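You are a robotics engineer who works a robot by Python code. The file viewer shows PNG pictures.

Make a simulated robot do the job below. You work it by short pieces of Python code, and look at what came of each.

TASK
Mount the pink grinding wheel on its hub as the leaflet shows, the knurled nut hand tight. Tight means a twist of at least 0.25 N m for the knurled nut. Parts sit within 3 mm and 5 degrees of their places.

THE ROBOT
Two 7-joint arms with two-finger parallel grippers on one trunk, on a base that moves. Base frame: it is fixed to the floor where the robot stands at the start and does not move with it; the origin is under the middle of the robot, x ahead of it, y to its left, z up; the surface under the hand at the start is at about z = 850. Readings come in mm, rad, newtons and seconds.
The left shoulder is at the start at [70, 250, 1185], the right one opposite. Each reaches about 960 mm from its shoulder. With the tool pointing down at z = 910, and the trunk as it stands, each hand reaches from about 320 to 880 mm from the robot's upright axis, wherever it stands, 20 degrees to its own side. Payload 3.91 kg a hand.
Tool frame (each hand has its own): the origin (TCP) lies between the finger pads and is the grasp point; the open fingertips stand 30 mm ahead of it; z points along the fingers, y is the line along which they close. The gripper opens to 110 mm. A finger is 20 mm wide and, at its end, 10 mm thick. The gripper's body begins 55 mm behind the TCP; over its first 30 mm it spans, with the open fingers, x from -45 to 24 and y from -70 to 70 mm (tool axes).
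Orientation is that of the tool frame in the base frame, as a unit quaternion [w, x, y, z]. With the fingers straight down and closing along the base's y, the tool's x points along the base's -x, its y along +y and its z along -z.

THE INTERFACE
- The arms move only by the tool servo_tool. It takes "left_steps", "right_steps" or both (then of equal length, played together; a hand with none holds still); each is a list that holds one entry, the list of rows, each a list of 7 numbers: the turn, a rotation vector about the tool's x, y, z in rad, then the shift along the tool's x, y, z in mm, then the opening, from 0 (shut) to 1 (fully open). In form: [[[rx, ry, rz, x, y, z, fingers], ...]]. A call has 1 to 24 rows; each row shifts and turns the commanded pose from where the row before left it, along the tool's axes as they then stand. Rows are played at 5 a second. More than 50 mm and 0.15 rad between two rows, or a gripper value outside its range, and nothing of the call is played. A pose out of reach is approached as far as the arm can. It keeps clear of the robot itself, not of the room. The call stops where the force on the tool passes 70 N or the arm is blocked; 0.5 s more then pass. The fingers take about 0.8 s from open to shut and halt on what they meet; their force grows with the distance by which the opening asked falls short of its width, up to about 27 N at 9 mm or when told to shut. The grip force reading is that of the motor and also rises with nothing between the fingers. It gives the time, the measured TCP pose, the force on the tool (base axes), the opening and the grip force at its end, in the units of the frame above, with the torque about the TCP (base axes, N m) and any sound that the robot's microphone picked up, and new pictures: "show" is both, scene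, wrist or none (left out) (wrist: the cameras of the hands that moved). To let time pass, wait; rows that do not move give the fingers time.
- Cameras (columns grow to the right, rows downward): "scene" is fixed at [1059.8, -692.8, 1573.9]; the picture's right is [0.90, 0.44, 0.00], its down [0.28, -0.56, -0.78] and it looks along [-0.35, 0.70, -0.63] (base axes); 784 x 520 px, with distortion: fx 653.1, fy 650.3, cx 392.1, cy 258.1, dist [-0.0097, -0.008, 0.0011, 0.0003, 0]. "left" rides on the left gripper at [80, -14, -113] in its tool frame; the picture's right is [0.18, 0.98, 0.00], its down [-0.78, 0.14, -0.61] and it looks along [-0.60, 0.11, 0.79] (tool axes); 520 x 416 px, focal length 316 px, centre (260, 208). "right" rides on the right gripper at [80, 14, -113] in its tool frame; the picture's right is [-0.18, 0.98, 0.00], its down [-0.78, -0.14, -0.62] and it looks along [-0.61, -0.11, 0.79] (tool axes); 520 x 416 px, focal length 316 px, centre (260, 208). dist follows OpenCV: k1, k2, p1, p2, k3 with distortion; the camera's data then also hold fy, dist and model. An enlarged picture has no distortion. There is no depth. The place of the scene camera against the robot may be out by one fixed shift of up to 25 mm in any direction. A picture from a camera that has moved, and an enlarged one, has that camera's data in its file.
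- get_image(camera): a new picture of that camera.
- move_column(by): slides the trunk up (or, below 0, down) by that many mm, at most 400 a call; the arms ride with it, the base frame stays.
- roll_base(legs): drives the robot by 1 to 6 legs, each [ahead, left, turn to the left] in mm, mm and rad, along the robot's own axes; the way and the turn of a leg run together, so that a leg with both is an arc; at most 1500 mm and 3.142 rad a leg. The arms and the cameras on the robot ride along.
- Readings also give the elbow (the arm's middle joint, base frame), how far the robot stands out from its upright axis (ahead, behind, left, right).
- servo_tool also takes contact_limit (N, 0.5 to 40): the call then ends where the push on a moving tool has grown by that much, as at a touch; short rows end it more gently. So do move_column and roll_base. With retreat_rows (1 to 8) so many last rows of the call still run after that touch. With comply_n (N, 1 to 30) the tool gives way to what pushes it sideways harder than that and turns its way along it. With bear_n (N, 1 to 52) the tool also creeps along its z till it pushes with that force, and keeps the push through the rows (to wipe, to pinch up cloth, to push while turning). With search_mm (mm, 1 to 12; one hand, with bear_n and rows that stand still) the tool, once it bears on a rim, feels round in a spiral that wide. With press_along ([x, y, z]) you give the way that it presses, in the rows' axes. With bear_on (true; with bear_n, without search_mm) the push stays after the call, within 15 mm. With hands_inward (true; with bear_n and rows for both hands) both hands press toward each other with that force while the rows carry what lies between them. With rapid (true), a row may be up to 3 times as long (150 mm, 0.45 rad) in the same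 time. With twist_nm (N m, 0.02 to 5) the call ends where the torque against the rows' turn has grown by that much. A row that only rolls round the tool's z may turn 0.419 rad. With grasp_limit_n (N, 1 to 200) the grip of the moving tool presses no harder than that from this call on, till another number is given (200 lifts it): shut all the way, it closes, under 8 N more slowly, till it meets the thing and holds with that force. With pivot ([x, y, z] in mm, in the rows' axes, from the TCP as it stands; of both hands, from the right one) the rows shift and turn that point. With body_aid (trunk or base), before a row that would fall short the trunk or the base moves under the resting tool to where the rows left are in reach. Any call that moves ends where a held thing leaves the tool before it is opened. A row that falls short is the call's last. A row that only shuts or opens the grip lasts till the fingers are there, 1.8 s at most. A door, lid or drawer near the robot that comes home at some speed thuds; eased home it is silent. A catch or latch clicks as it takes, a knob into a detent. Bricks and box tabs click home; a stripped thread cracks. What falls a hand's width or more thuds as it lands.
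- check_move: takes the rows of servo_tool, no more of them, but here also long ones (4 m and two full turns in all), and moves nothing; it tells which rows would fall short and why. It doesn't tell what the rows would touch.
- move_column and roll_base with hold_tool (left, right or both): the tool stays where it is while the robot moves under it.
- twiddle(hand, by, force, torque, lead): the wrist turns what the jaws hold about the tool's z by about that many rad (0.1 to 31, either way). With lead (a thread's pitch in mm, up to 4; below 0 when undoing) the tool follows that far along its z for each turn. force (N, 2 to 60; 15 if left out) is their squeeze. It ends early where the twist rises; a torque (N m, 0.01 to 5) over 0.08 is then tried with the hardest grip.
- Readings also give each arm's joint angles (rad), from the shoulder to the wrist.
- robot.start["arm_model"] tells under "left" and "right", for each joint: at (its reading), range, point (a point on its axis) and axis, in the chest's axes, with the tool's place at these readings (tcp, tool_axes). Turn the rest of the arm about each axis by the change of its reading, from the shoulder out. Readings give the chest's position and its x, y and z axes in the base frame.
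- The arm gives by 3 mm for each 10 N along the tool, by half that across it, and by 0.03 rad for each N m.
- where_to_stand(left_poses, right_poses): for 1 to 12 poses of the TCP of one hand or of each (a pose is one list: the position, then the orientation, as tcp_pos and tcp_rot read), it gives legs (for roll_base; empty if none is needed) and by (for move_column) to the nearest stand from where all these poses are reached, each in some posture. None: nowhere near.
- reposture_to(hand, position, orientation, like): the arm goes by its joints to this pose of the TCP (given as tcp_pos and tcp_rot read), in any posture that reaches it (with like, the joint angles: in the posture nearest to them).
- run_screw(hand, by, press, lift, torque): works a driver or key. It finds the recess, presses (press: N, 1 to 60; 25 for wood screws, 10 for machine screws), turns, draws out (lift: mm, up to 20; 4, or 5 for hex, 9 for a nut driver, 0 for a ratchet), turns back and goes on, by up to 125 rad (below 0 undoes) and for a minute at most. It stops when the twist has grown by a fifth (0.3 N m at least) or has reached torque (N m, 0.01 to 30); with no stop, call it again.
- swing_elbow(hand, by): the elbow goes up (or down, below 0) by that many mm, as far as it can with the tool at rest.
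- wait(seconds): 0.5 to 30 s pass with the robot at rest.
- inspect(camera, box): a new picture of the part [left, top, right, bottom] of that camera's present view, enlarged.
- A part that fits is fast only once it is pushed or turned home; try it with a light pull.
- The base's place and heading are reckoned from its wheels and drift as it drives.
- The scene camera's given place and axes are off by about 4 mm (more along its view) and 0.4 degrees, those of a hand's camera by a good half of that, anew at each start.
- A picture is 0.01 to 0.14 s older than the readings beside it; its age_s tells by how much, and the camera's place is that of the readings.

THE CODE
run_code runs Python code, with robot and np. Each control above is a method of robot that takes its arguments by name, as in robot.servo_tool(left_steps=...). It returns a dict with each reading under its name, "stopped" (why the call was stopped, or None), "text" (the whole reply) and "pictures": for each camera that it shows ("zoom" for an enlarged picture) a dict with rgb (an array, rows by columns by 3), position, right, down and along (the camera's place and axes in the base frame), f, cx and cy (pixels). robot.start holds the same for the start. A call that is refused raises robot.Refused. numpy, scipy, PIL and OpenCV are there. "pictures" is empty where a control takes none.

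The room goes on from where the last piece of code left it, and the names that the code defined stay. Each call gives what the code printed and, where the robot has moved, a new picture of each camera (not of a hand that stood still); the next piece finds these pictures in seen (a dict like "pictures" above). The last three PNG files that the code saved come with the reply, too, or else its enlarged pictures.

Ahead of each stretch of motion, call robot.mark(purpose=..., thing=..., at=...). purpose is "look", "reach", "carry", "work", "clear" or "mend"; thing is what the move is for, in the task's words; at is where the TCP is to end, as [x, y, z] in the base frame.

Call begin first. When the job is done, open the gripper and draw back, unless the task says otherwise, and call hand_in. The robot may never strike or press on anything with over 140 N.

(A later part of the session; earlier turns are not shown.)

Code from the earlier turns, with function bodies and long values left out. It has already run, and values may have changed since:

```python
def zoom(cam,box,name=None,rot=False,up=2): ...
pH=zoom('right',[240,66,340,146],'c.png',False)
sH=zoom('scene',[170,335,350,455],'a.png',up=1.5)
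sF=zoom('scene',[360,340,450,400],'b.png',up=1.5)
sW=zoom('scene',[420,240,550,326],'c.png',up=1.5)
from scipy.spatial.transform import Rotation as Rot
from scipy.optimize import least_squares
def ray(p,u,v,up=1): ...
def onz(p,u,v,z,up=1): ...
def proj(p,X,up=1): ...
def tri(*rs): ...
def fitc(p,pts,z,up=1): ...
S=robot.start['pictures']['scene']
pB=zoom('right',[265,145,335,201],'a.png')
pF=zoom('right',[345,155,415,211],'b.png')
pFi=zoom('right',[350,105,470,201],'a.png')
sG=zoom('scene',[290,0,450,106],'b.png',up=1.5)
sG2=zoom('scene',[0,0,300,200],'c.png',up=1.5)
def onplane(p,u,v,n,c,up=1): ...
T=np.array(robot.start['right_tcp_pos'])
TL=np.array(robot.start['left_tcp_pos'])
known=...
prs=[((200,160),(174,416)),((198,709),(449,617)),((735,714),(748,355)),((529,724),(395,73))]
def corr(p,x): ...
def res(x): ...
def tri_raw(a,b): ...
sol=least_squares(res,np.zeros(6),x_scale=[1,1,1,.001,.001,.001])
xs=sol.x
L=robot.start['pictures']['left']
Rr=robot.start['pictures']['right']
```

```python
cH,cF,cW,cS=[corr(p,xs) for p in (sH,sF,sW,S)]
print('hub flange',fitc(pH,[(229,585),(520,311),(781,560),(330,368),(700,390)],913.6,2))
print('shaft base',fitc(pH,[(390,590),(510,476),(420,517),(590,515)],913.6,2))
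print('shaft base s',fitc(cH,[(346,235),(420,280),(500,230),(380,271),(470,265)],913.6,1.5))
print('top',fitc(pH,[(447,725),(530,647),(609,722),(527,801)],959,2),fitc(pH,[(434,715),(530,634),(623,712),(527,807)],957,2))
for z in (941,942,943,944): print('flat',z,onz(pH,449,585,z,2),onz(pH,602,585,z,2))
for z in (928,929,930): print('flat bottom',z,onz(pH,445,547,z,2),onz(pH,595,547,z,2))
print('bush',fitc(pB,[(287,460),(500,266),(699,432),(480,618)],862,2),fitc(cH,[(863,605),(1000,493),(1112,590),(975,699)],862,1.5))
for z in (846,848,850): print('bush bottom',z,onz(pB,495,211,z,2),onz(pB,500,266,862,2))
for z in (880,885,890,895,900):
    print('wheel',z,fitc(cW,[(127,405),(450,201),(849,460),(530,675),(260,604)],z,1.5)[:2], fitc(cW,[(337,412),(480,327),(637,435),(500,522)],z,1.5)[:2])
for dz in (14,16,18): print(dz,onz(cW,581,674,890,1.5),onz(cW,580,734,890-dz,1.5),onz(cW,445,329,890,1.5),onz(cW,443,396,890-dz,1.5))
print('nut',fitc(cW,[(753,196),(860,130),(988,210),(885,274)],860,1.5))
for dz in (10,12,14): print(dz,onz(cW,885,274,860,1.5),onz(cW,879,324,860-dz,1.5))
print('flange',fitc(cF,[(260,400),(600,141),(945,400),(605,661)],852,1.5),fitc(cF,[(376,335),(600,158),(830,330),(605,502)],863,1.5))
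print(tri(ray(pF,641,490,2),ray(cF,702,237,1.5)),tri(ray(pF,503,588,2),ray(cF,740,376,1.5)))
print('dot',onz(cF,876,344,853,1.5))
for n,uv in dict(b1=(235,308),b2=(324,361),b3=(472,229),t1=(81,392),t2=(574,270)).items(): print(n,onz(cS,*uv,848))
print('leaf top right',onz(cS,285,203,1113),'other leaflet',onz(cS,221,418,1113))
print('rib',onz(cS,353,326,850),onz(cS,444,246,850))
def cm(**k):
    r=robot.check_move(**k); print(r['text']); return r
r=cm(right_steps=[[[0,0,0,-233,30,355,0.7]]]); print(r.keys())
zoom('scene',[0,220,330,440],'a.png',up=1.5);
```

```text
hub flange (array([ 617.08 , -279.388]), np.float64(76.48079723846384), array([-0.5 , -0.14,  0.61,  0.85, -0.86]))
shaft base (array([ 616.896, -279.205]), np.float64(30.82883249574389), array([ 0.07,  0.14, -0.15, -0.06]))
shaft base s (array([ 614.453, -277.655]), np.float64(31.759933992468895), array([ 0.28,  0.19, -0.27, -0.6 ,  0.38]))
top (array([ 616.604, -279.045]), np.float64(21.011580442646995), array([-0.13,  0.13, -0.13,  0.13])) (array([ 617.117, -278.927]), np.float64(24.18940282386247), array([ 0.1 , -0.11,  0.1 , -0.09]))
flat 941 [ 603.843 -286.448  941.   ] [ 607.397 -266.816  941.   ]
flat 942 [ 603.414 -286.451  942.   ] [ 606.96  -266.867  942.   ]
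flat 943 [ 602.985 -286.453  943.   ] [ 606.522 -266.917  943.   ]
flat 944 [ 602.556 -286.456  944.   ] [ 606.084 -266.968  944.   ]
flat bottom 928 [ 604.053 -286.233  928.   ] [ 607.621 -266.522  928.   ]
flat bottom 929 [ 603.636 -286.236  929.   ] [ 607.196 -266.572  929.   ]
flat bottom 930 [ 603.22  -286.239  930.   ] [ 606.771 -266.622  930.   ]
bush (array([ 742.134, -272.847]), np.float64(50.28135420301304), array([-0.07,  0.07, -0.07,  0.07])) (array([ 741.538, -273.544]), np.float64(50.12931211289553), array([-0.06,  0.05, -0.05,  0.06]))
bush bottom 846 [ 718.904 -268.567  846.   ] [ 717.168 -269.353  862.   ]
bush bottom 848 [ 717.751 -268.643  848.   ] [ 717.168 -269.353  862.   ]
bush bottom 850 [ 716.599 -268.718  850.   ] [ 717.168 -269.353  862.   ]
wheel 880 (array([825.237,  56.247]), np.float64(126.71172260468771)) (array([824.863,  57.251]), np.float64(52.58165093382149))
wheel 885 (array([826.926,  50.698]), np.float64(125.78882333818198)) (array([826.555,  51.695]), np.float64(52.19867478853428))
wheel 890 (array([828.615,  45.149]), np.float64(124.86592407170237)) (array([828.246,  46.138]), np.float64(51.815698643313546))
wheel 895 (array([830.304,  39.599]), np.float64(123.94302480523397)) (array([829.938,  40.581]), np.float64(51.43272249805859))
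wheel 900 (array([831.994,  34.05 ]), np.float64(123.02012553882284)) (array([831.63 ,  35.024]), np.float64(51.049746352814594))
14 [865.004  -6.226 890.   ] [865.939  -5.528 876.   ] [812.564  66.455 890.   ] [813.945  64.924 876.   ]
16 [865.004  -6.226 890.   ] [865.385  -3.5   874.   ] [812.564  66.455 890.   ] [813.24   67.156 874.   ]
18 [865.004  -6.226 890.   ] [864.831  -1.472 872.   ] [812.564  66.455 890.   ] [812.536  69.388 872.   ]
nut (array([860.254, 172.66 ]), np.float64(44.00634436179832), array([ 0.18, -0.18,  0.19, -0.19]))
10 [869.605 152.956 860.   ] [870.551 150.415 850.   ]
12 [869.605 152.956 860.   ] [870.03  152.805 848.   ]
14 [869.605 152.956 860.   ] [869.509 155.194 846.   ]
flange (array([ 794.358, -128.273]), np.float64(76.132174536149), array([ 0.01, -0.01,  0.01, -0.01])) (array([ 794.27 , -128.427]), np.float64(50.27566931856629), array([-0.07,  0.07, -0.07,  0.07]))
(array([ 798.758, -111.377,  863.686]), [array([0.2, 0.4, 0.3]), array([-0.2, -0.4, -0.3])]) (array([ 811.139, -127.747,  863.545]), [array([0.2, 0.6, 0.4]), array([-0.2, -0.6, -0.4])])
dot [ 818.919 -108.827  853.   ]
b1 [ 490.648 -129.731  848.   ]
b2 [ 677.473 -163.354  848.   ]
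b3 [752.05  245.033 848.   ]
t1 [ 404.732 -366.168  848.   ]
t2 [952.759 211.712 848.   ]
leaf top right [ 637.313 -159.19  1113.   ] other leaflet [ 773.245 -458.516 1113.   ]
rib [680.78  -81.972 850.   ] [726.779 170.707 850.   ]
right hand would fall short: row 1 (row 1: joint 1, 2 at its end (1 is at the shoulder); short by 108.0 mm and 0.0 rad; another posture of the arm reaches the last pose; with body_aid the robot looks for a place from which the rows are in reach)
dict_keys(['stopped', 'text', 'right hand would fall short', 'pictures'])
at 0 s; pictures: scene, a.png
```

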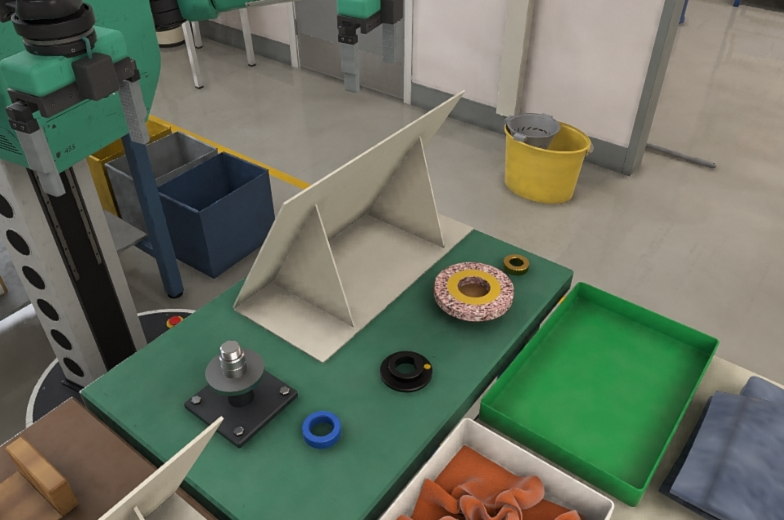

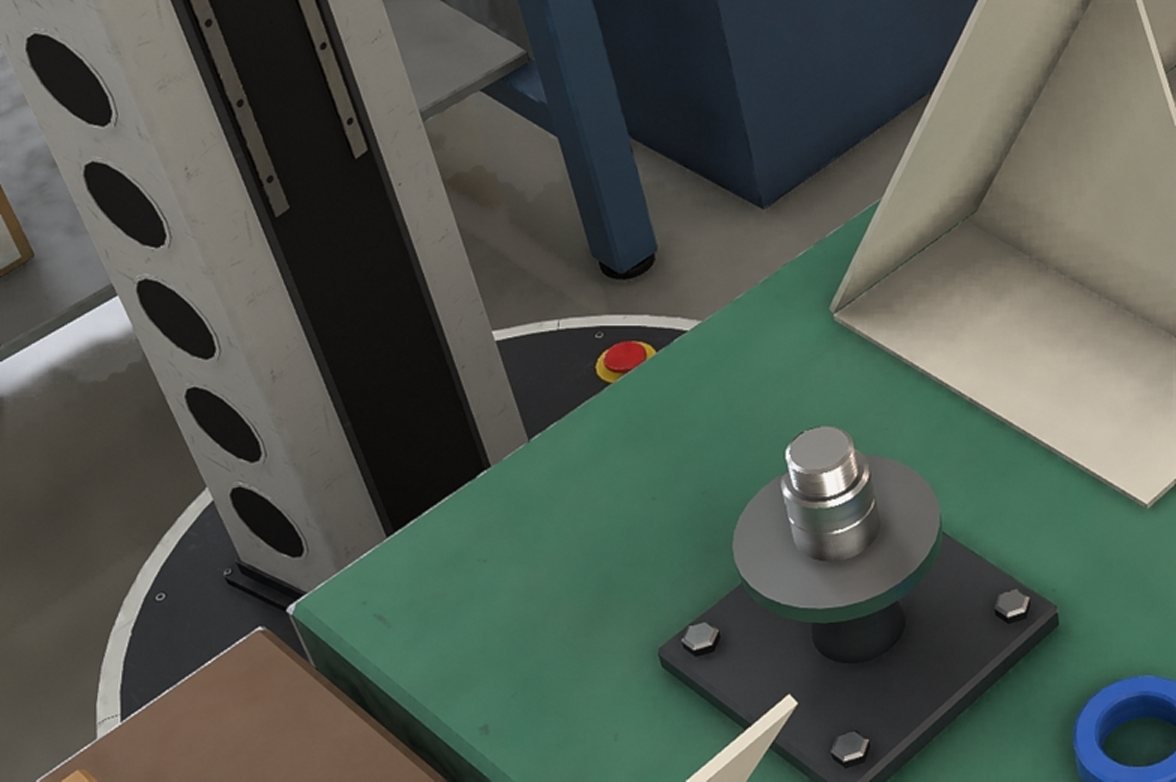

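```python
print(onz(Rr,197,128,850))
for z in (1050,1080,1113,1140): print(onz(cS,221,418,z))
AM=robot.start['arm_model']
def rodr(a,t):
    K=np.array([[0,-a[2],a[1]],[a[2],0,-a[0]],[-a[1],a[0],0]]);return np.eye(3)+np.sin(t)*K+(1-np.cos(t))*K@K
def Rz(t): return rodr([0,0,1],t)
_M={h:dict(at=np.array(m['at']),P=np.array(m['point']),A=np.array(m['axis'])/np.linalg.norm(m['axis'],axis=1)[:,None],tcp=np.array(m['tcp']),T=np.array(m['tool_axes']).T,rng=np.array(m['range'])) for h,m in AM.items()}
def fk(h,q,chest):
    m=_M[h];R=np.eye(3);t=np.zeros(3);pts=[]
    for i in range(7):
        pts.append(R@m['P'][i]+t)
        Ri=rodr(m['A'][i],q[i]-m['at'][i]); t=R@(m['P'][i]-Ri@m['P'][i])+t; R=R@Ri
    cp,cR=chest
    return cR@(R@m['tcp']+t)+cp, cR@R@m['T'], np.array(pts)@cR.T+cp
def chest_of(r): return np.array(r['chest position']),np.array(r['chest axes']).T
for h in('left','right'):
    print(fk(h,robot.start[h+'_joint angles'],chest_of(robot.start)))
D0=np.diag([-1.,1,-1])
def down(yaw): return Rz(yaw)@D0
def quat(R):
    x,y,z,w=Rot.from_matrix(R).as_quat();return [w,x,y,z]
def RofQ(q): return Rot.from_quat([q[1],q[2],q[3],q[0]]).as_matrix()
def pose(p,R): return [float(x) for x in list(p)+quat(R)]
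r=robot.where_to_stand(left_poses=[pose([860,172,882],down(0)),pose([828,110,900],down(-1.57)),pose([616,-214,940],down(-1.57)),pose([616,-279,1000],down(0))],right_poses=[pose([742,-273,882],down(0)),pose([828,-20,900],down(1.57)),pose([616,-344,940],down(1.57))])
print(r['text'])
```

```text
[ 627.293 -429.62   850.   ]
[ 733.804 -424.181 1050.   ]
[ 752.585 -440.531 1080.   ]
[ 773.245 -458.516 1113.   ]
[ 790.148 -473.231 1140.   ]
(array([ 602.297,  130.66 , 1198.002]), array([[-1.   ,  0.001,  0.004],
       [ 0.001,  1.   ,  0.   ],
       [-0.004,  0.   , -1.   ]]), array([[  70.002,  175.7  , 1185.156],
       [  70.002,  251.3  , 1185.102],
       [ 174.73 ,  307.945, 1200.243],
       [ 426.928,  423.557, 1243.082],
       [ 494.427,  336.612, 1291.064],
       [ 601.51 ,  130.537, 1388.006],
       [ 601.662,  130.573, 1333.005]]))
(array([ 503.258, -300.189, 1241.613]), array([[-1.   , -0.001,  0.003],
       [-0.001,  1.   , -0.001],
       [-0.003, -0.001, -1.   ]]), array([[  70.003, -173.1  , 1185.147],
       [  70.003, -248.7  , 1185.102],
       [ 104.   , -330.991, 1265.587],
       [ 201.192, -514.159, 1454.867],
       [ 304.568, -453.109, 1456.473],
       [ 502.722, -300.008, 1431.617],
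       [ 502.93 , -300.06 , 1376.616]]))
legs: [[225.0, 0.0, 0.0]]
by: 0.0
at 0 s; pictures: scene
```

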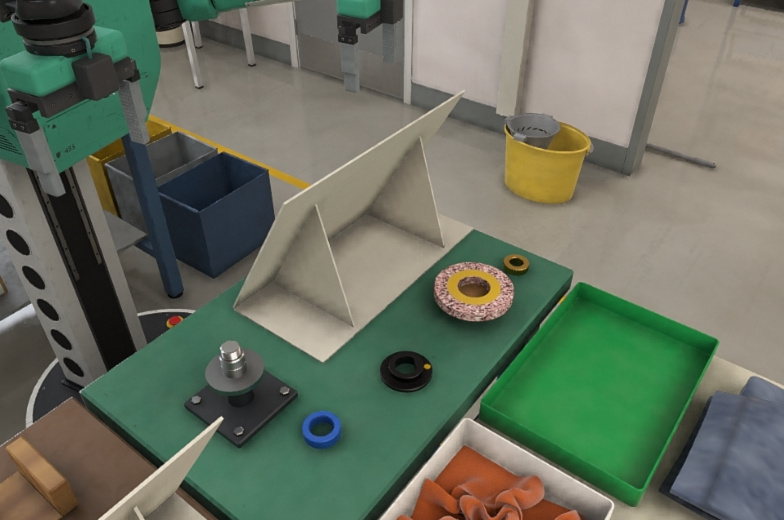

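```python
from scipy.spatial import cKDTree
def quadpts(a,b,d,n=40,m=60):
    a,b,d=map(np.array,(a,b,d));return np.array([a+(b-a)*s+(d-a)*t for s in np.linspace(0,1,n) for t in np.linspace(0,1,m)])
def seg(a,b,n=30): return np.linspace(a,b,n)
OB=np.vstack([quadpts((491,-130,850),(637,-159,1113),(567,280,850)),quadpts((627,-430,850),(773,-458,1113),(551,-840,850)),seg((681,-82,850),(625,-72,1065)),seg((727,171,850),(671,181,1065))])
KD=cKDTree(OB)
GP=np.array([[x,y,z] for x in(-28,28) for y in(-72,-35,0,35,72) for z in(-55,-110)]+[[-48,y,z] for y in(-20,20) for z in(-55,-100)]+[[x,y,30] for x in(-10,10) for y in(-60,60)],float)
def clear(h,q,chest):
    p,R,P=fk(h,q,chest)
    cam=p+R@np.array([85,14 if h=='right' else -14,-118])
    return dict(upper=KD.query(seg(P[1],P[3],12))[0].min()-55,fore=KD.query(seg(P[3],P[5],20))[0].min()-45,wrist=KD.query(seg(P[5],p-R[:,2]*100,5))[0].min()-48,cam=KD.query(cam)[0]-30,grip=KD.query(p+GP@R.T)[0].min())
def swivel(h,P):
    s,e,w=P[1],P[3],P[5];n=(w-s)/np.linalg.norm(w-s);up=np.array([0,0,1.])-n*n[2];up/=np.linalg.norm(up)
    out=np.cross(up,n)*(1 if h=='left' else -1);v=e-s
    return np.arctan2(v@up,v@out)
def ik(h,p,R,chest,q0,sw=None,bounds=True):
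    rng=_M[h]['rng']
    def f(q):
        pp,RR,P=fk(h,q,chest)
        r=list(pp-p)+list(300*Rot.from_matrix(RR@R.T).as_rotvec())
        r+=[100*(swivel(h,P)-sw)] if sw is not None else list(1.0*(q-q0))
        return r
    s=least_squares(f,np.clip(q0,rng[:,0]+1e-3,rng[:,1]-1e-3),bounds=(rng[:,0],rng[:,1])) if bounds else least_squares(f,q0)
    return s.x,np.linalg.norm(s.fun[:6])
def mkchest(bx,by,th,z): return np.array([bx,by,z])+Rz(th)@[9,1,0],Rz(th)
d=np.radians
KP=[('right','bush',(742,-273,881),0),('right','hub',(616,-279,947),0),('right','flange',(794,-128,885),-90),('right','hubF',(616,-279,965),41),
('left','wheelL',(836,87,911),-10),('left','wheelN',(786,53,911),80),('left','hubW',(574,-271,960),80),('left','nut',(860,172,880),0),('left','hubN',(616,-279,976),60)]
def rep(ch,sws=(0,25,50),flip=False):
  for h,n,p,y in KP:
    for sw in sws:
        q0=np.array([1.3,0.3,-1.9,1.0,-1.0,1.2,-1.0]) if h=='left' else np.array([1.3,0.3,1.9,1.0,1.0,1.2,1.0])
        if h=='right' and flip:q0=np.array(robot.start['right_joint angles'])
        q,e=ik(h,np.array(p,float),down(d(y)),ch,q0,d(sw),False)
        print(h,n,sw,round(e,1),np.round((q+np.pi)%(2*np.pi)-np.pi,2),{k:int(v) for k,v in clear(h,q,ch).items()})
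rep(mkchest(158,0,0,1400))
for h in('left','right'): print(np.degrees(swivel(h,fk(h,robot.start[h+'_joint angles'],chest_of(robot.start))[2])))
zz=corr(robot.inspect(camera='scene',box=[0,220,330,440])['pictures']['zoom'],xs)
for z in (150,200,250,300): print(z,fitc(zz,[(97,720),(130,585),(205,490),(495,328),(600,315),(697,321)],z,1.5))
```

```text
right bush 0 0.0 [ 0.97  0.72 -1.53  1.43 -1.99  1.16 -2.35] {'upper': 234, 'fore': 102, 'wrist': 112, 'cam': 100, 'grip': 100}
right bush 25 0.0 [ 1.32  0.66 -2.1   1.43 -1.71  0.88 -2.26] {'upper': 238, 'fore': 107, 'wrist': 112, 'cam': 100, 'grip': 100}
right bush 50 0.0 [ 1.55  0.47 -2.56  1.43 -1.38  0.58 -2.27] {'upper': 267, 'fore': 112, 'wrist': 112, 'cam': 100, 'grip': 100}
right hub 0 0.0 [ 0.9   0.98 -1.49  1.95 -2.1   1.27 -2.11] {'upper': 298, 'fore': 79, 'wrist': 73, 'cam': 103, 'grip': 56}
right hub 25 0.0 [ 1.46  0.89 -2.21  1.95 -1.96  0.94 -1.93] {'upper': 302, 'fore': 79, 'wrist': 73, 'cam': 103, 'grip': 56}
right hub 50 0.0 [ 1.76  0.62 -2.69  1.95  1.28 -0.59  1.39] {'upper': 338, 'fore': 79, 'wrist': 73, 'cam': 103, 'grip': 56}
right flange 0 0.0 [ 1.1   0.38 -1.68  1.19 -1.89  1.16 -0.67] {'upper': 191, 'fore': 53, 'wrist': 104, 'cam': 134, 'grip': 64}
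right flange 25 0.0 [ 1.34  0.31 -2.13  1.19 -1.56  0.91 -0.63] {'upper': 217, 'fore': 65, 'wrist': 104, 'cam': 134, 'grip': 64}
right flange 50 0.0 [ 1.51  0.14 -2.54  1.19 -1.14  0.66 -0.71] {'upper': 228, 'fore': 74, 'wrist': 104, 'cam': 134, 'grip': 64}
right hubF 0 0.0 [ 0.93  1.   -1.49  1.98  1.07 -1.3   0.32] {'upper': 302, 'fore': 83, 'wrist': 73, 'cam': 154, 'grip': 57}
right hubF 25 0.0 [ 1.51  0.9  -2.23  1.98  1.21 -0.95  0.5 ] {'upper': 312, 'fore': 83, 'wrist': 73, 'cam': 154, 'grip': 57}
right hubF 50 0.0 [ 1.81  0.62 -2.7   1.98  1.31 -0.59  0.66] {'upper': 354, 'fore': 83, 'wrist': 73, 'cam': 154, 'grip': 57}
left wheelL 0 0.0 [ 1.16  0.24 -1.69  1.01 -1.81  1.19 -2.48] {'upper': 138, 'fore': 12, 'wrist': 103, 'cam': 68, 'grip': 116}
left wheelL 25 0.0 [ 1.36  0.18 -2.12  1.01 -1.43  0.97 -2.47] {'upper': 167, 'fore': 41, 'wrist': 103, 'cam': 68, 'grip': 116}
left wheelL 50 0.0 [ 1.51  0.04 -2.52  1.01 -0.99  0.77 -2.57] {'upper': 204, 'fore': 59, 'wrist': 103, 'cam': 68, 'grip': 116}
left wheelN 0 0.0 [ 1.16  0.26 -1.73  1.19 -1.86  1.19 -0.72] {'upper': 141, 'fore': 0, 'wrist': 60, 'cam': 118, 'grip': 76}
left wheelN 25 0.0 [ 1.38  0.17 -2.15  1.19 -1.52  0.94 -0.69] {'upper': 175, 'fore': 24, 'wrist': 60, 'cam': 118, 'grip': 76}
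left wheelN 50 0.0 [ 1.55  0.01 -2.53  1.19 -1.1   0.7  -0.78] {'upper': 221, 'fore': 38, 'wrist': 60, 'cam': 118, 'grip': 76}
left hubW 0 0.0 [ 1.21 -0.4  -1.92  1.13 -1.79  1.26 -0.13] {'upper': 135, 'fore': 50, 'wrist': 74, 'cam': 151, 'grip': 74}
left hubW 25 0.0 [ 1.43 -0.5  -2.2   1.13 -1.43  1.02 -0.12] {'upper': 196, 'fore': 65, 'wrist': 74, 'cam': 151, 'grip': 74}
left hubW 50 0.0 [ 1.62 -0.65 -2.47  1.13 -1.    0.79 -0.23] {'upper': 259, 'fore': 78, 'wrist': 74, 'cam': 151, 'grip': 74}
left nut 0 0.0 [ 1.11  0.31 -1.63  0.88 -1.8   1.14 -2.51] {'upper': 149, 'fore': -9, 'wrist': 113, 'cam': 55, 'grip': 123}
left nut 25 0.0 [ 1.29  0.26 -2.08  0.88 -1.41  0.95 -2.5 ] {'upper': 163, 'fore': 16, 'wrist': 113, 'cam': 55, 'grip': 123}
left nut 50 0.0 [ 1.42  0.14 -2.51  0.88 -0.95  0.77 -2.6 ] {'upper': 181, 'fore': 37, 'wrist': 113, 'cam': 55, 'grip': 123}
left hubN 0 0.0 [ 1.23 -0.42 -1.88  1.   -1.75  1.27 -0.6 ] {'upper': 142, 'fore': 48, 'wrist': 74, 'cam': 147, 'grip': 72}
left hubN 25 0.0 [ 1.43 -0.51 -2.17  1.   -1.36  1.06 -0.61] {'upper': 197, 'fore': 63, 'wrist': 74, 'cam': 147, 'grip': 72}
left hubN 50 0.0 [ 1.61 -0.64 -2.47  1.   -0.92  0.86 -0.72] {'upper': 253, 'fore': 76, 'wrist': 74, 'cam': 147, 'grip': 72}
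-12.279628391180632
32.03119294973454
150 (array([-90.628,  64.811]), np.float64(618.3699175907506), array([ 0.58,  0.73, -2.46,  2.29, -0.11, -1.06]))
200 (array([-50.113,  37.614]), np.float64(596.54233312985), array([ 0.56,  0.71, -2.38,  2.21, -0.1 , -1.03]))
250 (array([-9.598, 10.418]), np.float64(574.7147486689419), array([ 0.54,  0.68, -2.29,  2.13, -0.1 , -0.99]))
300 (array([ 30.917, -16.779]), np.float64(552.8871642080591), array([ 0.52,  0.65, -2.2 ,  2.05, -0.09, -0.95]))
at 0 s; pictures: 021_zoom.png
```

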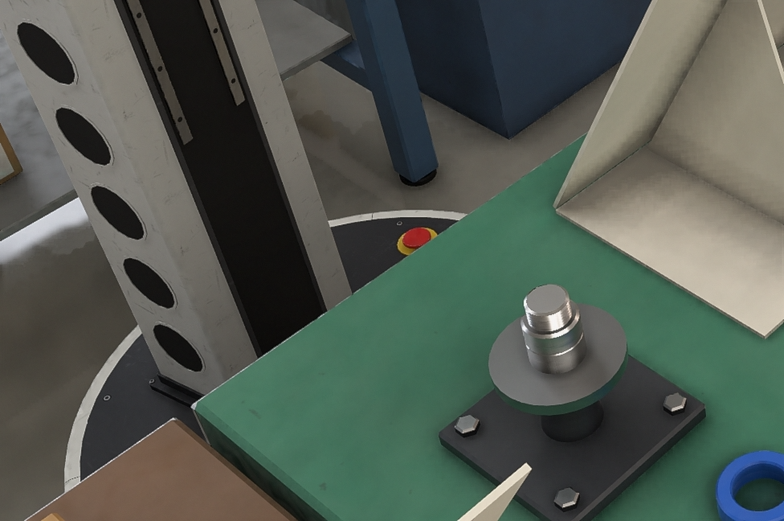

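```python
KP=[('left','bush',(742,-273,881),40),('left','hub',(616,-279,947),80),('left','flange',(794,-128,885),-30),('left','hubF',(616,-279,965),101),
('left','wheelL',(836,87,911),-10),('left','wheelN',(786,53,911),80),('left','hubW',(574,-271,960),80),('left','nut',(860,172,880),80),('left','hubN',(616,-279,976),180)]
for st in [(140,-80,d(-25),1460),(135,-110,d(-32),1480)]:
    print(st,465.5-0.983*st[0]+0.184*st[1]); rep(mkchest(*st),(-45,-12,15))
```

```text
(140, -80, np.float64(-0.4363323129985824), 1460) 313.15999999999997
left bush -45 0.0 [ 0.69  0.14 -0.97  0.98 -2.5   1.37 -1.34] {'upper': 58, 'fore': -37, 'wrist': 112, 'cam': 78, 'grip': 114}
left bush -12 0.0 [ 0.94  0.22 -1.53  0.98 -2.05  1.16 -1.15] {'upper': 67, 'fore': 9, 'wrist': 112, 'cam': 78, 'grip': 114}
left bush 15 0.0 [ 1.15  0.18 -2.    0.98 -1.68  0.94 -1.08] {'upper': 123, 'fore': 40, 'wrist': 112, 'cam': 78, 'grip': 114}
left hub -45 0.0 [ 0.6   0.23 -1.09  1.49 -2.51  1.6  -0.31] {'upper': 68, 'fore': 2, 'wrist': 73, 'cam': 110, 'grip': 76}
left hub -12 0.0 [ 0.98  0.31 -1.64  1.49 -2.12  1.3  -0.03] {'upper': 80, 'fore': 14, 'wrist': 73, 'cam': 110, 'grip': 76}
left hub 15 0.0 [ 1.29  0.22 -2.08  1.49 -1.85  1.    0.11] {'upper': 173, 'fore': 42, 'wrist': 73, 'cam': 110, 'grip': 76}
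left flange -45 0.0 [ 0.54  0.37 -0.73  1.18 -2.52  1.43 -2.77] {'upper': 77, 'fore': -41, 'wrist': 104, 'cam': 43, 'grip': 112}
left flange -12 0.0 [ 0.83  0.53 -1.35  1.18 -2.11  1.18 -2.54] {'upper': 73, 'fore': 9, 'wrist': 104, 'cam': 43, 'grip': 112}
left flange 15 0.0 [ 1.12  0.51 -1.9   1.18 -1.78  0.93 -2.43] {'upper': 131, 'fore': 53, 'wrist': 104, 'cam': 43, 'grip': 112}
left hubF -45 0.0 [ 0.62  0.24 -1.08  1.53 -2.49  1.64  0.07] {'upper': 66, 'fore': 10, 'wrist': 73, 'cam': 101, 'grip': 74}
left hubF -12 0.0 [ 1.    0.32 -1.63  1.53 -2.11  1.33  0.35] {'upper': 87, 'fore': 28, 'wrist': 73, 'cam': 101, 'grip': 74}
left hubF 15 0.0 [ 1.31  0.24 -2.07  1.53 -1.83  1.02  0.49] {'upper': 185, 'fore': 55, 'wrist': 73, 'cam': 101, 'grip': 74}
left wheelL -45 0.0 [ 0.3   0.58 -0.28  1.31 -2.52  1.5  -2.79] {'upper': 133, 'fore': -38, 'wrist': 103, 'cam': 68, 'grip': 116}
left wheelL -12 0.0 [ 0.55  0.86 -0.92  1.31 -2.12  1.23 -2.54] {'upper': 138, 'fore': 5, 'wrist': 103, 'cam': 68, 'grip': 116}
left wheelL 15 0.0 [ 0.97  0.94 -1.64  1.31 -1.81  0.96 -2.42] {'upper': 171, 'fore': 47, 'wrist': 103, 'cam': 68, 'grip': 116}
left wheelN -45 0.0 [ 0.21  0.57 -0.32  1.48 -2.54  1.53 -1.09] {'upper': 151, 'fore': -41, 'wrist': 60, 'cam': 118, 'grip': 76}
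left wheelN -12 0.0 [ 0.5   0.87 -0.96  1.48 -2.17  1.25 -0.81] {'upper': 144, 'fore': -8, 'wrist': 60, 'cam': 118, 'grip': 76}
left wheelN 15 0.0 [ 0.98  0.94 -1.7   1.48 -1.91  0.96 -0.64] {'upper': 173, 'fore': 27, 'wrist': 60, 'cam': 118, 'grip': 76}
left hubW -45 0.0 [ 0.58  0.26 -1.14  1.62 -2.51  1.65 -0.2 ] {'upper': 71, 'fore': 32, 'wrist': 74, 'cam': 151, 'grip': 74}
left hubW -12 0.0 [ 0.99  0.32 -1.68  1.62 -2.15  1.33  0.09] {'upper': 83, 'fore': 33, 'wrist': 74, 'cam': 151, 'grip': 74}
left hubW 15 0.0 [ 1.31  0.22 -2.11  1.62 -1.9   1.01  0.26] {'upper': 183, 'fore': 57, 'wrist': 74, 'cam': 151, 'grip': 74}
left nut -45 0.0 [ 0.29  0.6  -0.16  1.12 -2.52  1.4  -1.44] {'upper': 137, 'fore': -36, 'wrist': 113, 'cam': 158, 'grip': 72}
left nut -12 0.0 [ 0.46  0.86 -0.77  1.12 -2.09  1.17 -1.22] {'upper': 148, 'fore': -14, 'wrist': 113, 'cam': 158, 'grip': 72}
left nut 15 0.0 [ 0.81  0.97 -1.46  1.12 -1.75  0.93 -1.12] {'upper': 167, 'fore': 22, 'wrist': 113, 'cam': 158, 'grip': 72}
left hubN -45 0.0 [ 0.62  0.24 -1.08  1.55 -2.48  1.66  1.46] {'upper': 64, 'fore': 15, 'wrist': 74, 'cam': 95, 'grip': 53}
left hubN -12 0.0 [ 1.01  0.33 -1.62  1.55 -2.1   1.35  1.73] {'upper': 91, 'fore': 37, 'wrist': 74, 'cam': 95, 'grip': 53}
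left hubN 15 0.0 [ 1.33  0.24 -2.06  1.55 -1.82  1.03  1.87] {'upper': 192, 'fore': 64, 'wrist': 74, 'cam': 95, 'grip': 53}
(135, -110, np.float64(-0.5585053606381855), 1480) 312.555
left bush -45 0.0 [ 0.55  0.31 -0.83  1.14 -2.53  1.38 -1.34] {'upper': 57, 'fore': -38, 'wrist': 112, 'cam': 78, 'grip': 114}
left bush -12 0.0 [ 0.83  0.44 -1.43  1.14 -2.12  1.14 -1.11] {'upper': 69, 'fore': 17, 'wrist': 112, 'cam': 78, 'grip': 114}
left bush 15 0.0 [ 1.1   0.41 -1.94  1.14 -1.79  0.9  -1.  ] {'upper': 137, 'fore': 50, 'wrist': 112, 'cam': 78, 'grip': 114}
left hub -45 0.0 [ 0.46  0.39 -0.95  1.61 -2.55  1.58 -0.31] {'upper': 71, 'fore': 4, 'wrist': 73, 'cam': 110, 'grip': 76}
left hub -12 0.0 [ 0.88  0.52 -1.56  1.61 -2.2   1.28 -0.  ] {'upper': 86, 'fore': 16, 'wrist': 73, 'cam': 110, 'grip': 76}
left hub 15 0.0 [ 1.23  0.44 -2.07  1.61 -1.97  0.98  0.19] {'upper': 185, 'fore': 45, 'wrist': 73, 'cam': 110, 'grip': 76}
left flange -45 0.0 [ 0.36  0.48 -0.52  1.27 -2.55  1.41 -2.82] {'upper': 88, 'fore': -39, 'wrist': 104, 'cam': 43, 'grip': 112}
left flange -12 0.0 [ 0.65  0.7  -1.16  1.27 -2.17  1.16 -2.56] {'upper': 81, 'fore': 12, 'wrist': 104, 'cam': 43, 'grip': 112}
left flange 15 0.0 [ 1.    0.73 -1.78  1.27 -1.87  0.9  -2.41] {'upper': 141, 'fore': 58, 'wrist': 104, 'cam': 43, 'grip': 112}
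left hubF -45 0.0 [ 0.47  0.4  -0.94  1.65 -2.53  1.62  0.07] {'upper': 69, 'fore': 11, 'wrist': 73, 'cam': 101, 'grip': 74}
left hubF -12 0.0 [ 0.9   0.53 -1.55  1.65 -2.19  1.31  0.38] {'upper': 92, 'fore': 30, 'wrist': 73, 'cam': 101, 'grip': 74}
left hubF 15 0.0 [ 1.26  0.45 -2.06  1.65 -1.95  1.    0.57] {'upper': 196, 'fore': 58, 'wrist': 73, 'cam': 101, 'grip': 74}
left wheelL -45 0.0 [ 0.1   0.6  -0.01  1.33 -2.54  1.47 -2.89] {'upper': 145, 'fore': -34, 'wrist': 103, 'cam': 68, 'grip': 116}
left wheelL -12 0.0 [ 0.23  0.93 -0.57  1.33 -2.15  1.21 -2.63] {'upper': 148, 'fore': 7, 'wrist': 103, 'cam': 68, 'grip': 116}
left wheelL 15 0.0 [ 0.66  1.1  -1.31  1.33 -1.85  0.93 -2.49] {'upper': 179, 'fore': 47, 'wrist': 103, 'cam': 68, 'grip': 116}
left wheelN -45 0.0 [ 0.01  0.57 -0.04  1.5  -2.57  1.5  -1.2 ] {'upper': 169, 'fore': -41, 'wrist': 60, 'cam': 118, 'grip': 76}
left wheelN -12 0.0 [ 0.16  0.93 -0.58  1.5  -2.22  1.22 -0.9 ] {'upper': 159, 'fore': -7, 'wrist': 60, 'cam': 118, 'grip': 76}
left wheelN 15 0.0 [ 0.65  1.11 -1.36  1.5  -1.97  0.93 -0.71] {'upper': 182, 'fore': 26, 'wrist': 60, 'cam': 118, 'grip': 76}
left hubW -45 0.0 [ 0.43  0.42 -1.01  1.73 -2.56  1.62 -0.21] {'upper': 76, 'fore': 34, 'wrist': 74, 'cam': 151, 'grip': 74}
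left hubW -12 0.0 [ 0.89  0.52 -1.61  1.73 -2.23  1.31  0.12] {'upper': 89, 'fore': 33, 'wrist': 74, 'cam': 151, 'grip': 74}
left hubW 15 0.0 [ 1.26  0.42 -2.11  1.73 -2.03  1.    0.34] {'upper': 193, 'fore': 58, 'wrist': 74, 'cam': 151, 'grip': 74}
left nut -45 0.0 [ 0.12  0.62  0.11  1.1  -2.53  1.37 -1.54] {'upper': 142, 'fore': -35, 'wrist': 113, 'cam': 158, 'grip': 72}
left nut -12 0.0 [-2.96  2.24  2.7   1.1  -2.11  1.14 -1.32] {'upper': 152, 'fore': -10, 'wrist': 113, 'cam': 158, 'grip': 72}
left nut 15 0.0 [-2.66  2.07  2.04  1.1  -1.77  0.9  -1.22] {'upper': 170, 'fore': 24, 'wrist': 113, 'cam': 158, 'grip': 72}
left hubN -45 0.0 [ 0.48  0.4  -0.94  1.68 -2.52  1.65  1.46] {'upper': 68, 'fore': 17, 'wrist': 74, 'cam': 95, 'grip': 53}
left hubN -12 0.0 [ 0.91  0.54 -1.55  1.68 -2.18  1.33  1.77] {'upper': 97, 'fore': 38, 'wrist': 74, 'cam': 95, 'grip': 53}
left hubN 15 0.0 [ 1.28  0.46 -2.06  1.68 -1.94  1.01  1.95] {'upper': 204, 'fore': 66, 'wrist': 74, 'cam': 95, 'grip': 53}
at 0 s; pictures: none, as the robot has not moved
```

```python
zoom('left',[270,0,400,104],'a.png',True)
robot.mark(purpose='reach',thing='blue bush',at=[742,-273,881])
r=robot.move_column(by=275); print(r['text'])
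zoom('left',[60,0,350,232],'b.png',True)
zoom('scene',[205,335,265,375],'c.png',up=1.5);
```

```text
time: 4.0
left_tcp_pos: [607.3, 128.7, 1468.4]
left_tcp_rot: [-0.001, 0.0, 1.0, 0.0]
left_ft_force: [-0.3, -0.1, -0.7]
left_ft_torque: [0.05, 0.02, 0.0]
left_finger_gap: 110.1
left_grip_force: 0.0
left_joint angles: [1.712, 0.492, -1.246, 1.538, -1.45, 1.963, -2.051]
left_elbow: [424.2, 424.0, 1518.9]
right_tcp_pos: [508.1, -301.6, 1512.9]
right_tcp_rot: [0.0, 0.0, 1.0, 0.001]
right_ft_force: [-0.5, 0.5, 0.0]
right_ft_torque: [0.02, -0.04, -0.01]
right_finger_gap: 110.2
right_grip_force: 0.0
right_joint angles: [-0.401, 2.384, 0.658, 1.836, -0.838, 1.468, -2.484]
right_elbow: [198.7, -513.7, 1726.8]
trunk travel left (down, up): [-895.0, 45.0]
robot x, y, heading: [-0.4, -2.7, 0.001]
stands out: [662.0, 290.0, 503.0, 605.0]
chest position: [6.7, 0.5, 1460.2]
chest axes: [[1.0, 0.0, -0.004], [0.0, 1.0, 0.0006], [0.004, -0.0006, 1.0]]
at 4 s; pictures: scene, right, left, a.png, b.png, c.png
```

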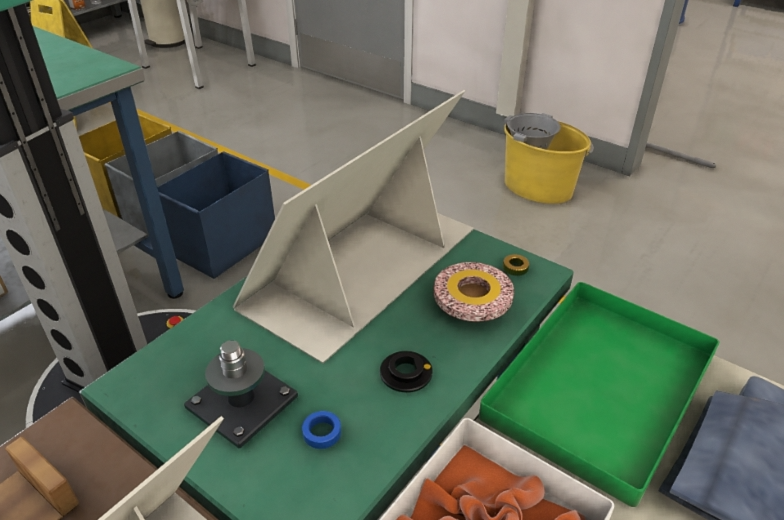

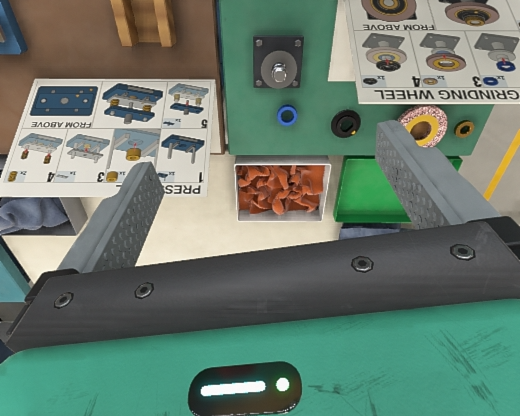

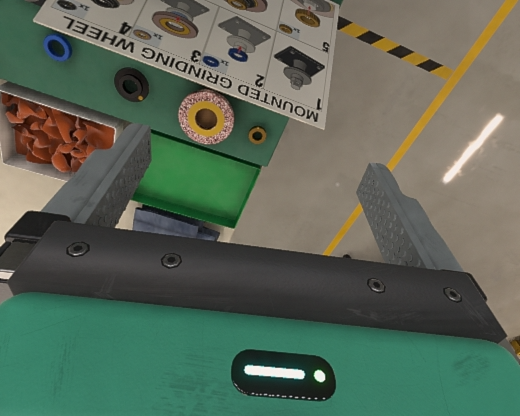

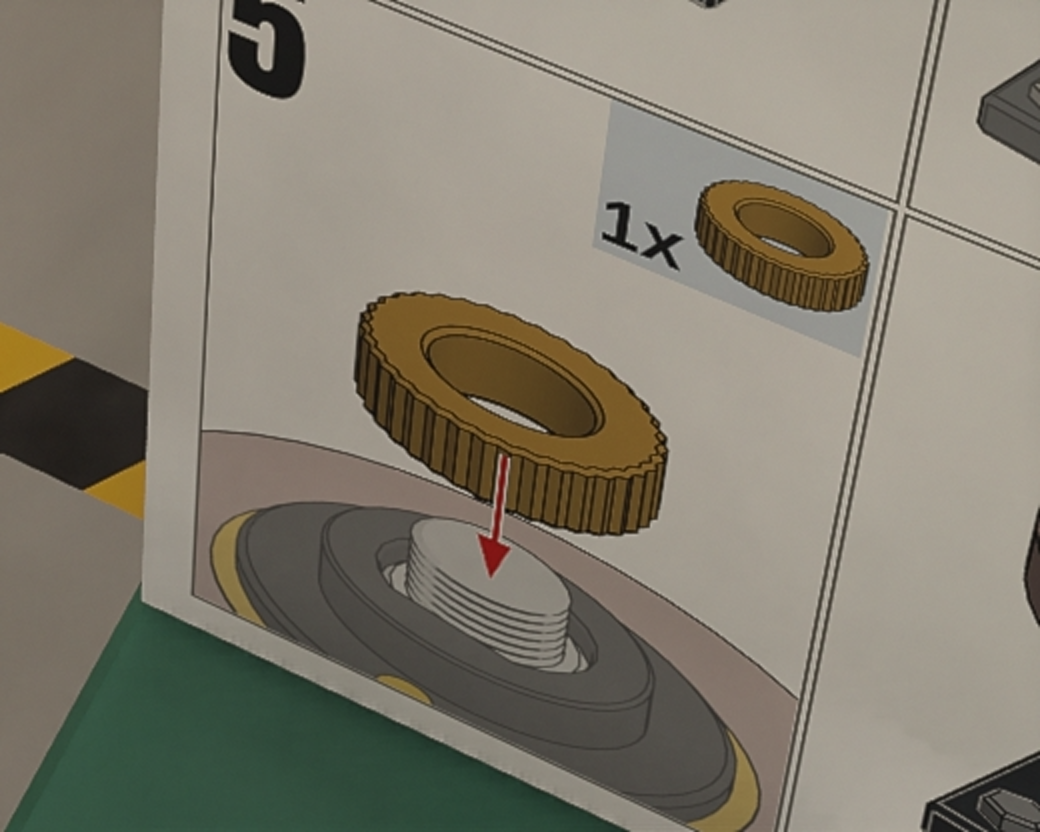

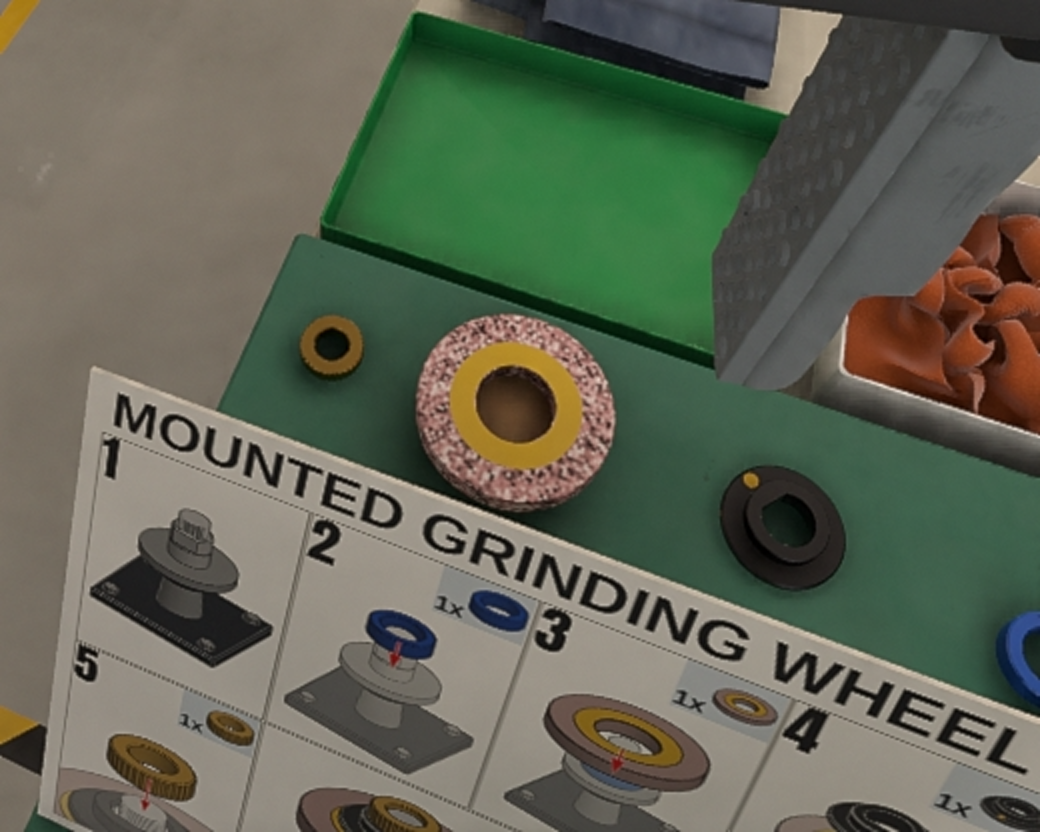

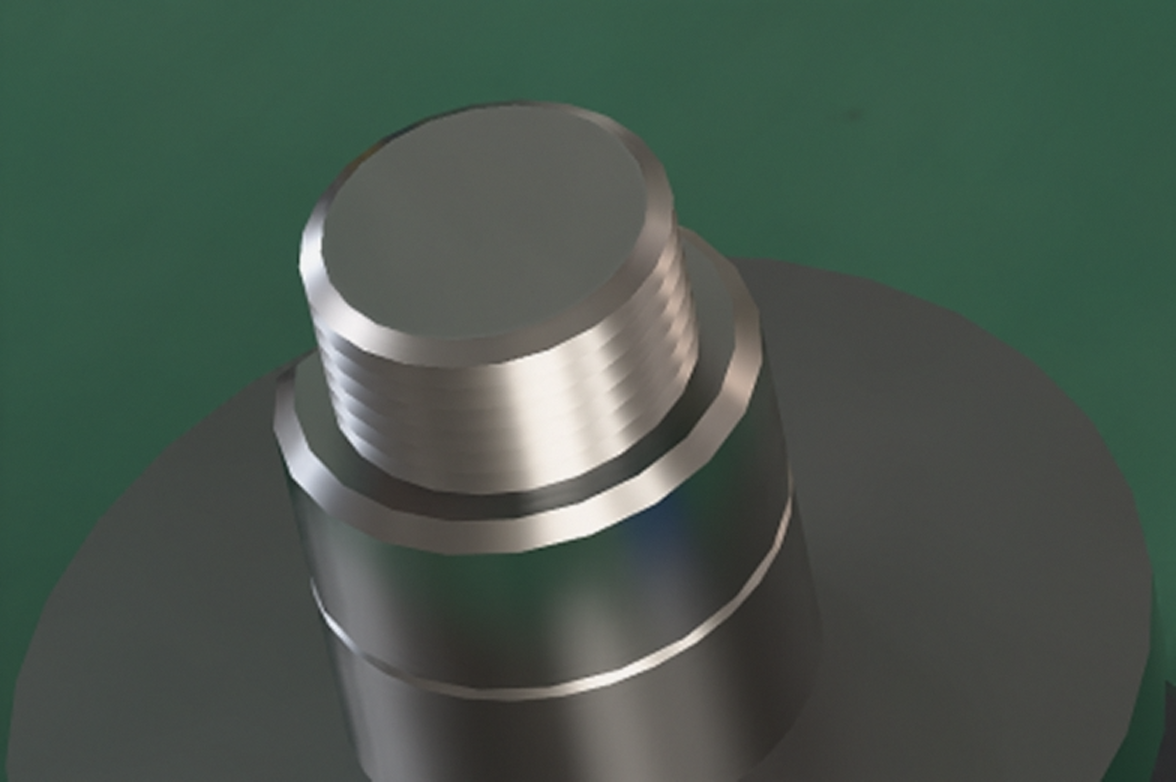

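```python
r0=r
lW=zoom('left',[170,80,280,168],'a.png')
lA=zoom('left',[90,110,180,182],'b.png')
lB=zoom('left',[340,150,430,222],'c.png')
rW=zoom('right',[390,95,490,175])
def tcp(r): return np.array(r['left_tcp_pos']),RofQ(r['left_tcp_rot'])
def totool(p,r):
    t,R=tcp(r);q=dict(p);q['position']=R.T@(p['position']-t)
    for k in('right','down','along'):q[k]=R.T@p[k]
    return q
for p,rr in((lA,r0),(L,robot.start)):
    q=totool(p,rr);print([q[k] for k in('position','right','down','along')])
```

```text
[array([  78.125,  -15.   , -112.644]), array([ 0.179,  0.984, -0.004]), array([-0.776,  0.139, -0.616]), array([-0.605,  0.113,  0.788])]
[array([  79. ,  -13.8, -113. ]), array([ 0.178,  0.984, -0.001]), array([-0.776,  0.14 , -0.615]), array([-0.605,  0.11 ,  0.788])]
at 4 s; pictures: a.png, b.png, c.png
```

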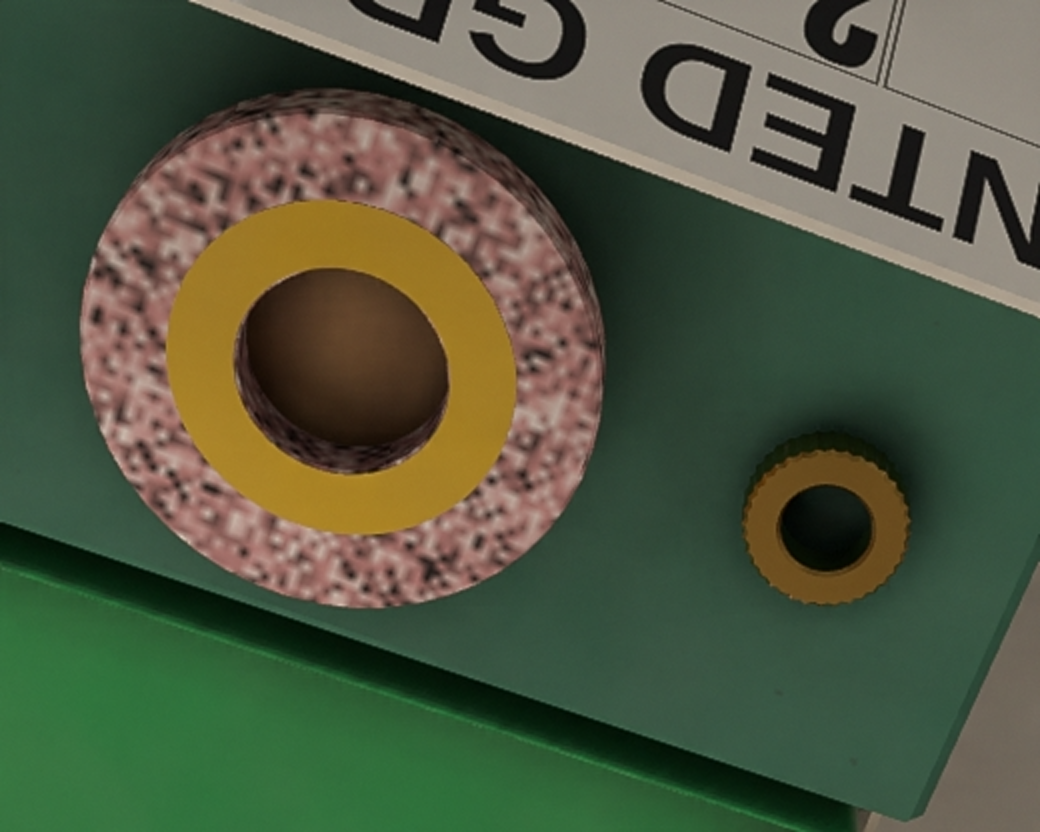

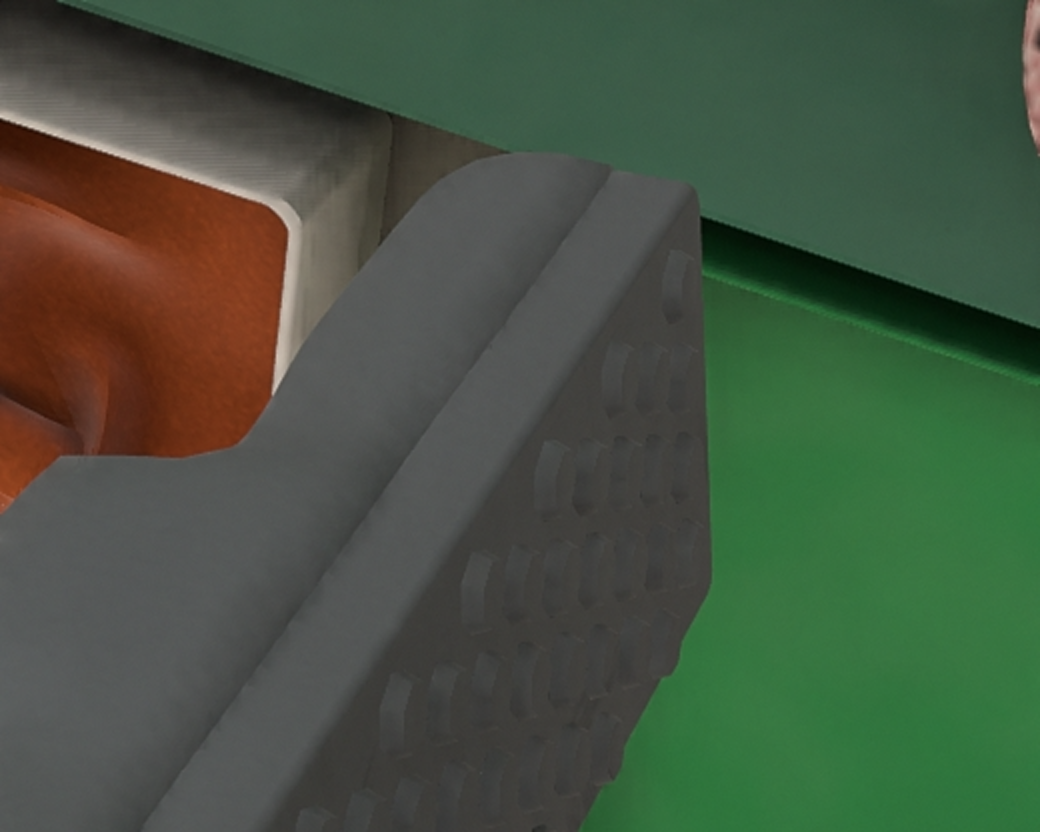

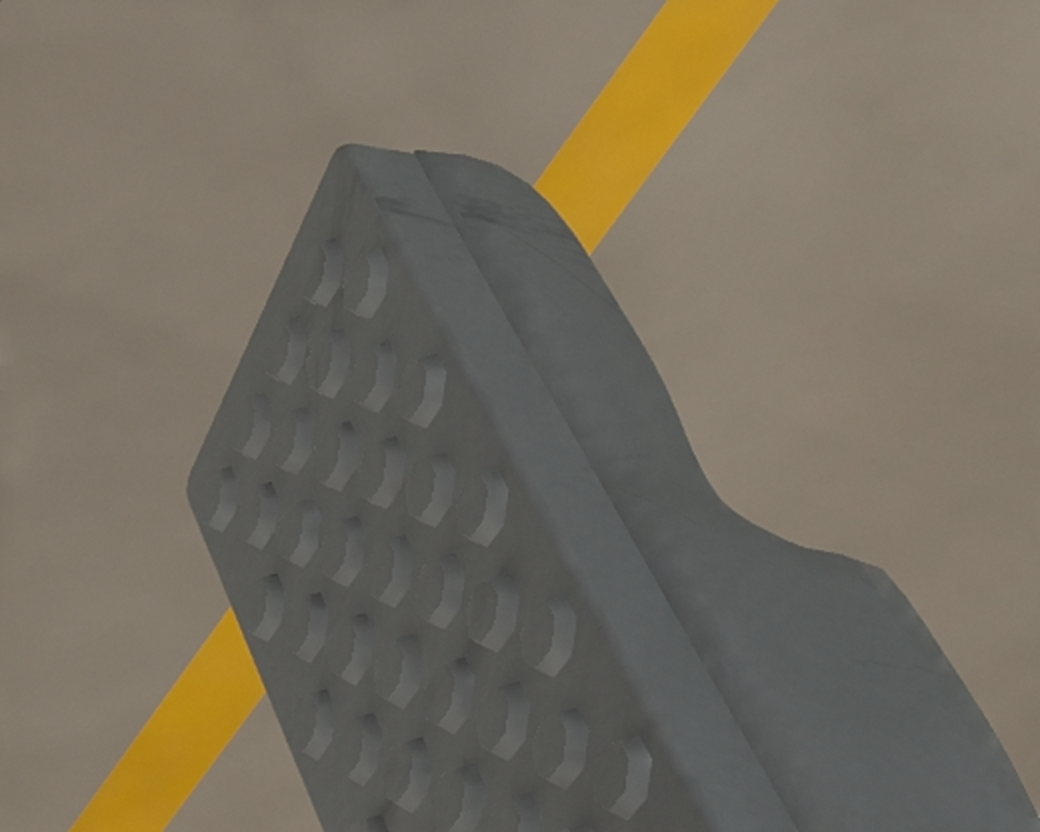

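```python
print('wheel',tri(ray(lW,341,369,2),ray(cW,487,421,1.5)),'nut',tri(ray(lW,826,528,2),ray(cW,870,197,1.5)))
al=np.array([-0.6055,0.1100,0.7882]);al/=np.linalg.norm(al);ri=np.array([0.178,0.984,0.0]);ri-=al*(ri@al);ri/=np.linalg.norm(ri);dn=np.cross(al,ri)
CT=dict(position=np.array([80,-14,-113.]),right=ri,down=dn,along=al);print(CT)
def intool(p):
    q=dict(p);q.update(CT);return q
for p,uv in((lA,(699,184)),(lA,(712,590)),(lB,(338,141)),(lB,(184,490))):
    print(onz(intool(p),*uv,30,2))
th=d(-25);V=np.array([[np.sin(th)/th,-(1-np.cos(th))/th],[(1-np.cos(th))/th,np.sin(th)/th]])
a=np.linalg.solve(V,[138,-78]);print(a)
r=robot.roll_base(legs=[[float(a[0]),float(a[1]),float(th)]]);print(r['text'])
```

```text
wheel (array([828.029,  46.242, 890.101]), [array([-0.2, -0.1, -0.1]), array([0.2, 0.1, 0.1])]) nut (array([860.473, 170.107, 862.756]), [array([-0.2, -0.1, -0.1]), array([0.2, 0.1, 0.1])])
{'position': array([  80.,  -14., -113.]), 'right': array([ 0.178,  0.984, -0.   ]), 'down': array([-0.776,  0.14 , -0.615]), 'along': array([-0.606,  0.11 ,  0.788])}
[  9.726 -54.296  30.   ]
[ -9.634 -54.326  30.   ]
[ 9.65  55.986 30.   ]
[-9.647 56.106 30.   ]
[152.821 -46.652]
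time: 6.3
left_tcp_pos: [744.0, -208.2, 1469.9]
left_tcp_rot: [0.0, 0.209, 0.978, 0.001]
left_ft_force: [-0.5, 0.0, -0.5]
left_ft_torque: [-0.03, 0.0, -0.02]
left_finger_gap: 110.1
left_grip_force: 0.0
left_joint angles: [1.714, 0.494, -1.244, 1.541, -1.449, 1.965, -2.049]
left_elbow: [700.4, 134.7, 1516.3]
right_tcp_pos: [477.6, -562.0, 1514.5]
right_tcp_rot: [-0.001, 0.209, 0.978, 0.001]
right_ft_force: [0.3, -0.4, 0.4]
right_ft_torque: [-0.03, -0.03, -0.01]
right_finger_gap: 110.2
right_grip_force: 0.1
right_joint angles: [-0.4, 2.384, 0.658, 1.838, -0.838, 1.47, -2.484]
right_elbow: [106.1, -628.6, 1728.7]
trunk travel left (down, up): [-895.0, 45.0]
robot x, y, heading: [136.2, -77.5, -0.426]
stands out: [661.0, 290.0, 503.0, 606.0]
chest position: [143.2, -79.8, 1459.3]
chest axes: [[0.9121, -0.41, -0.0043], [0.41, 0.9121, 0.0009], [0.0036, -0.0026, 1.0]]
at 6 s; pictures: scene, right, left
```

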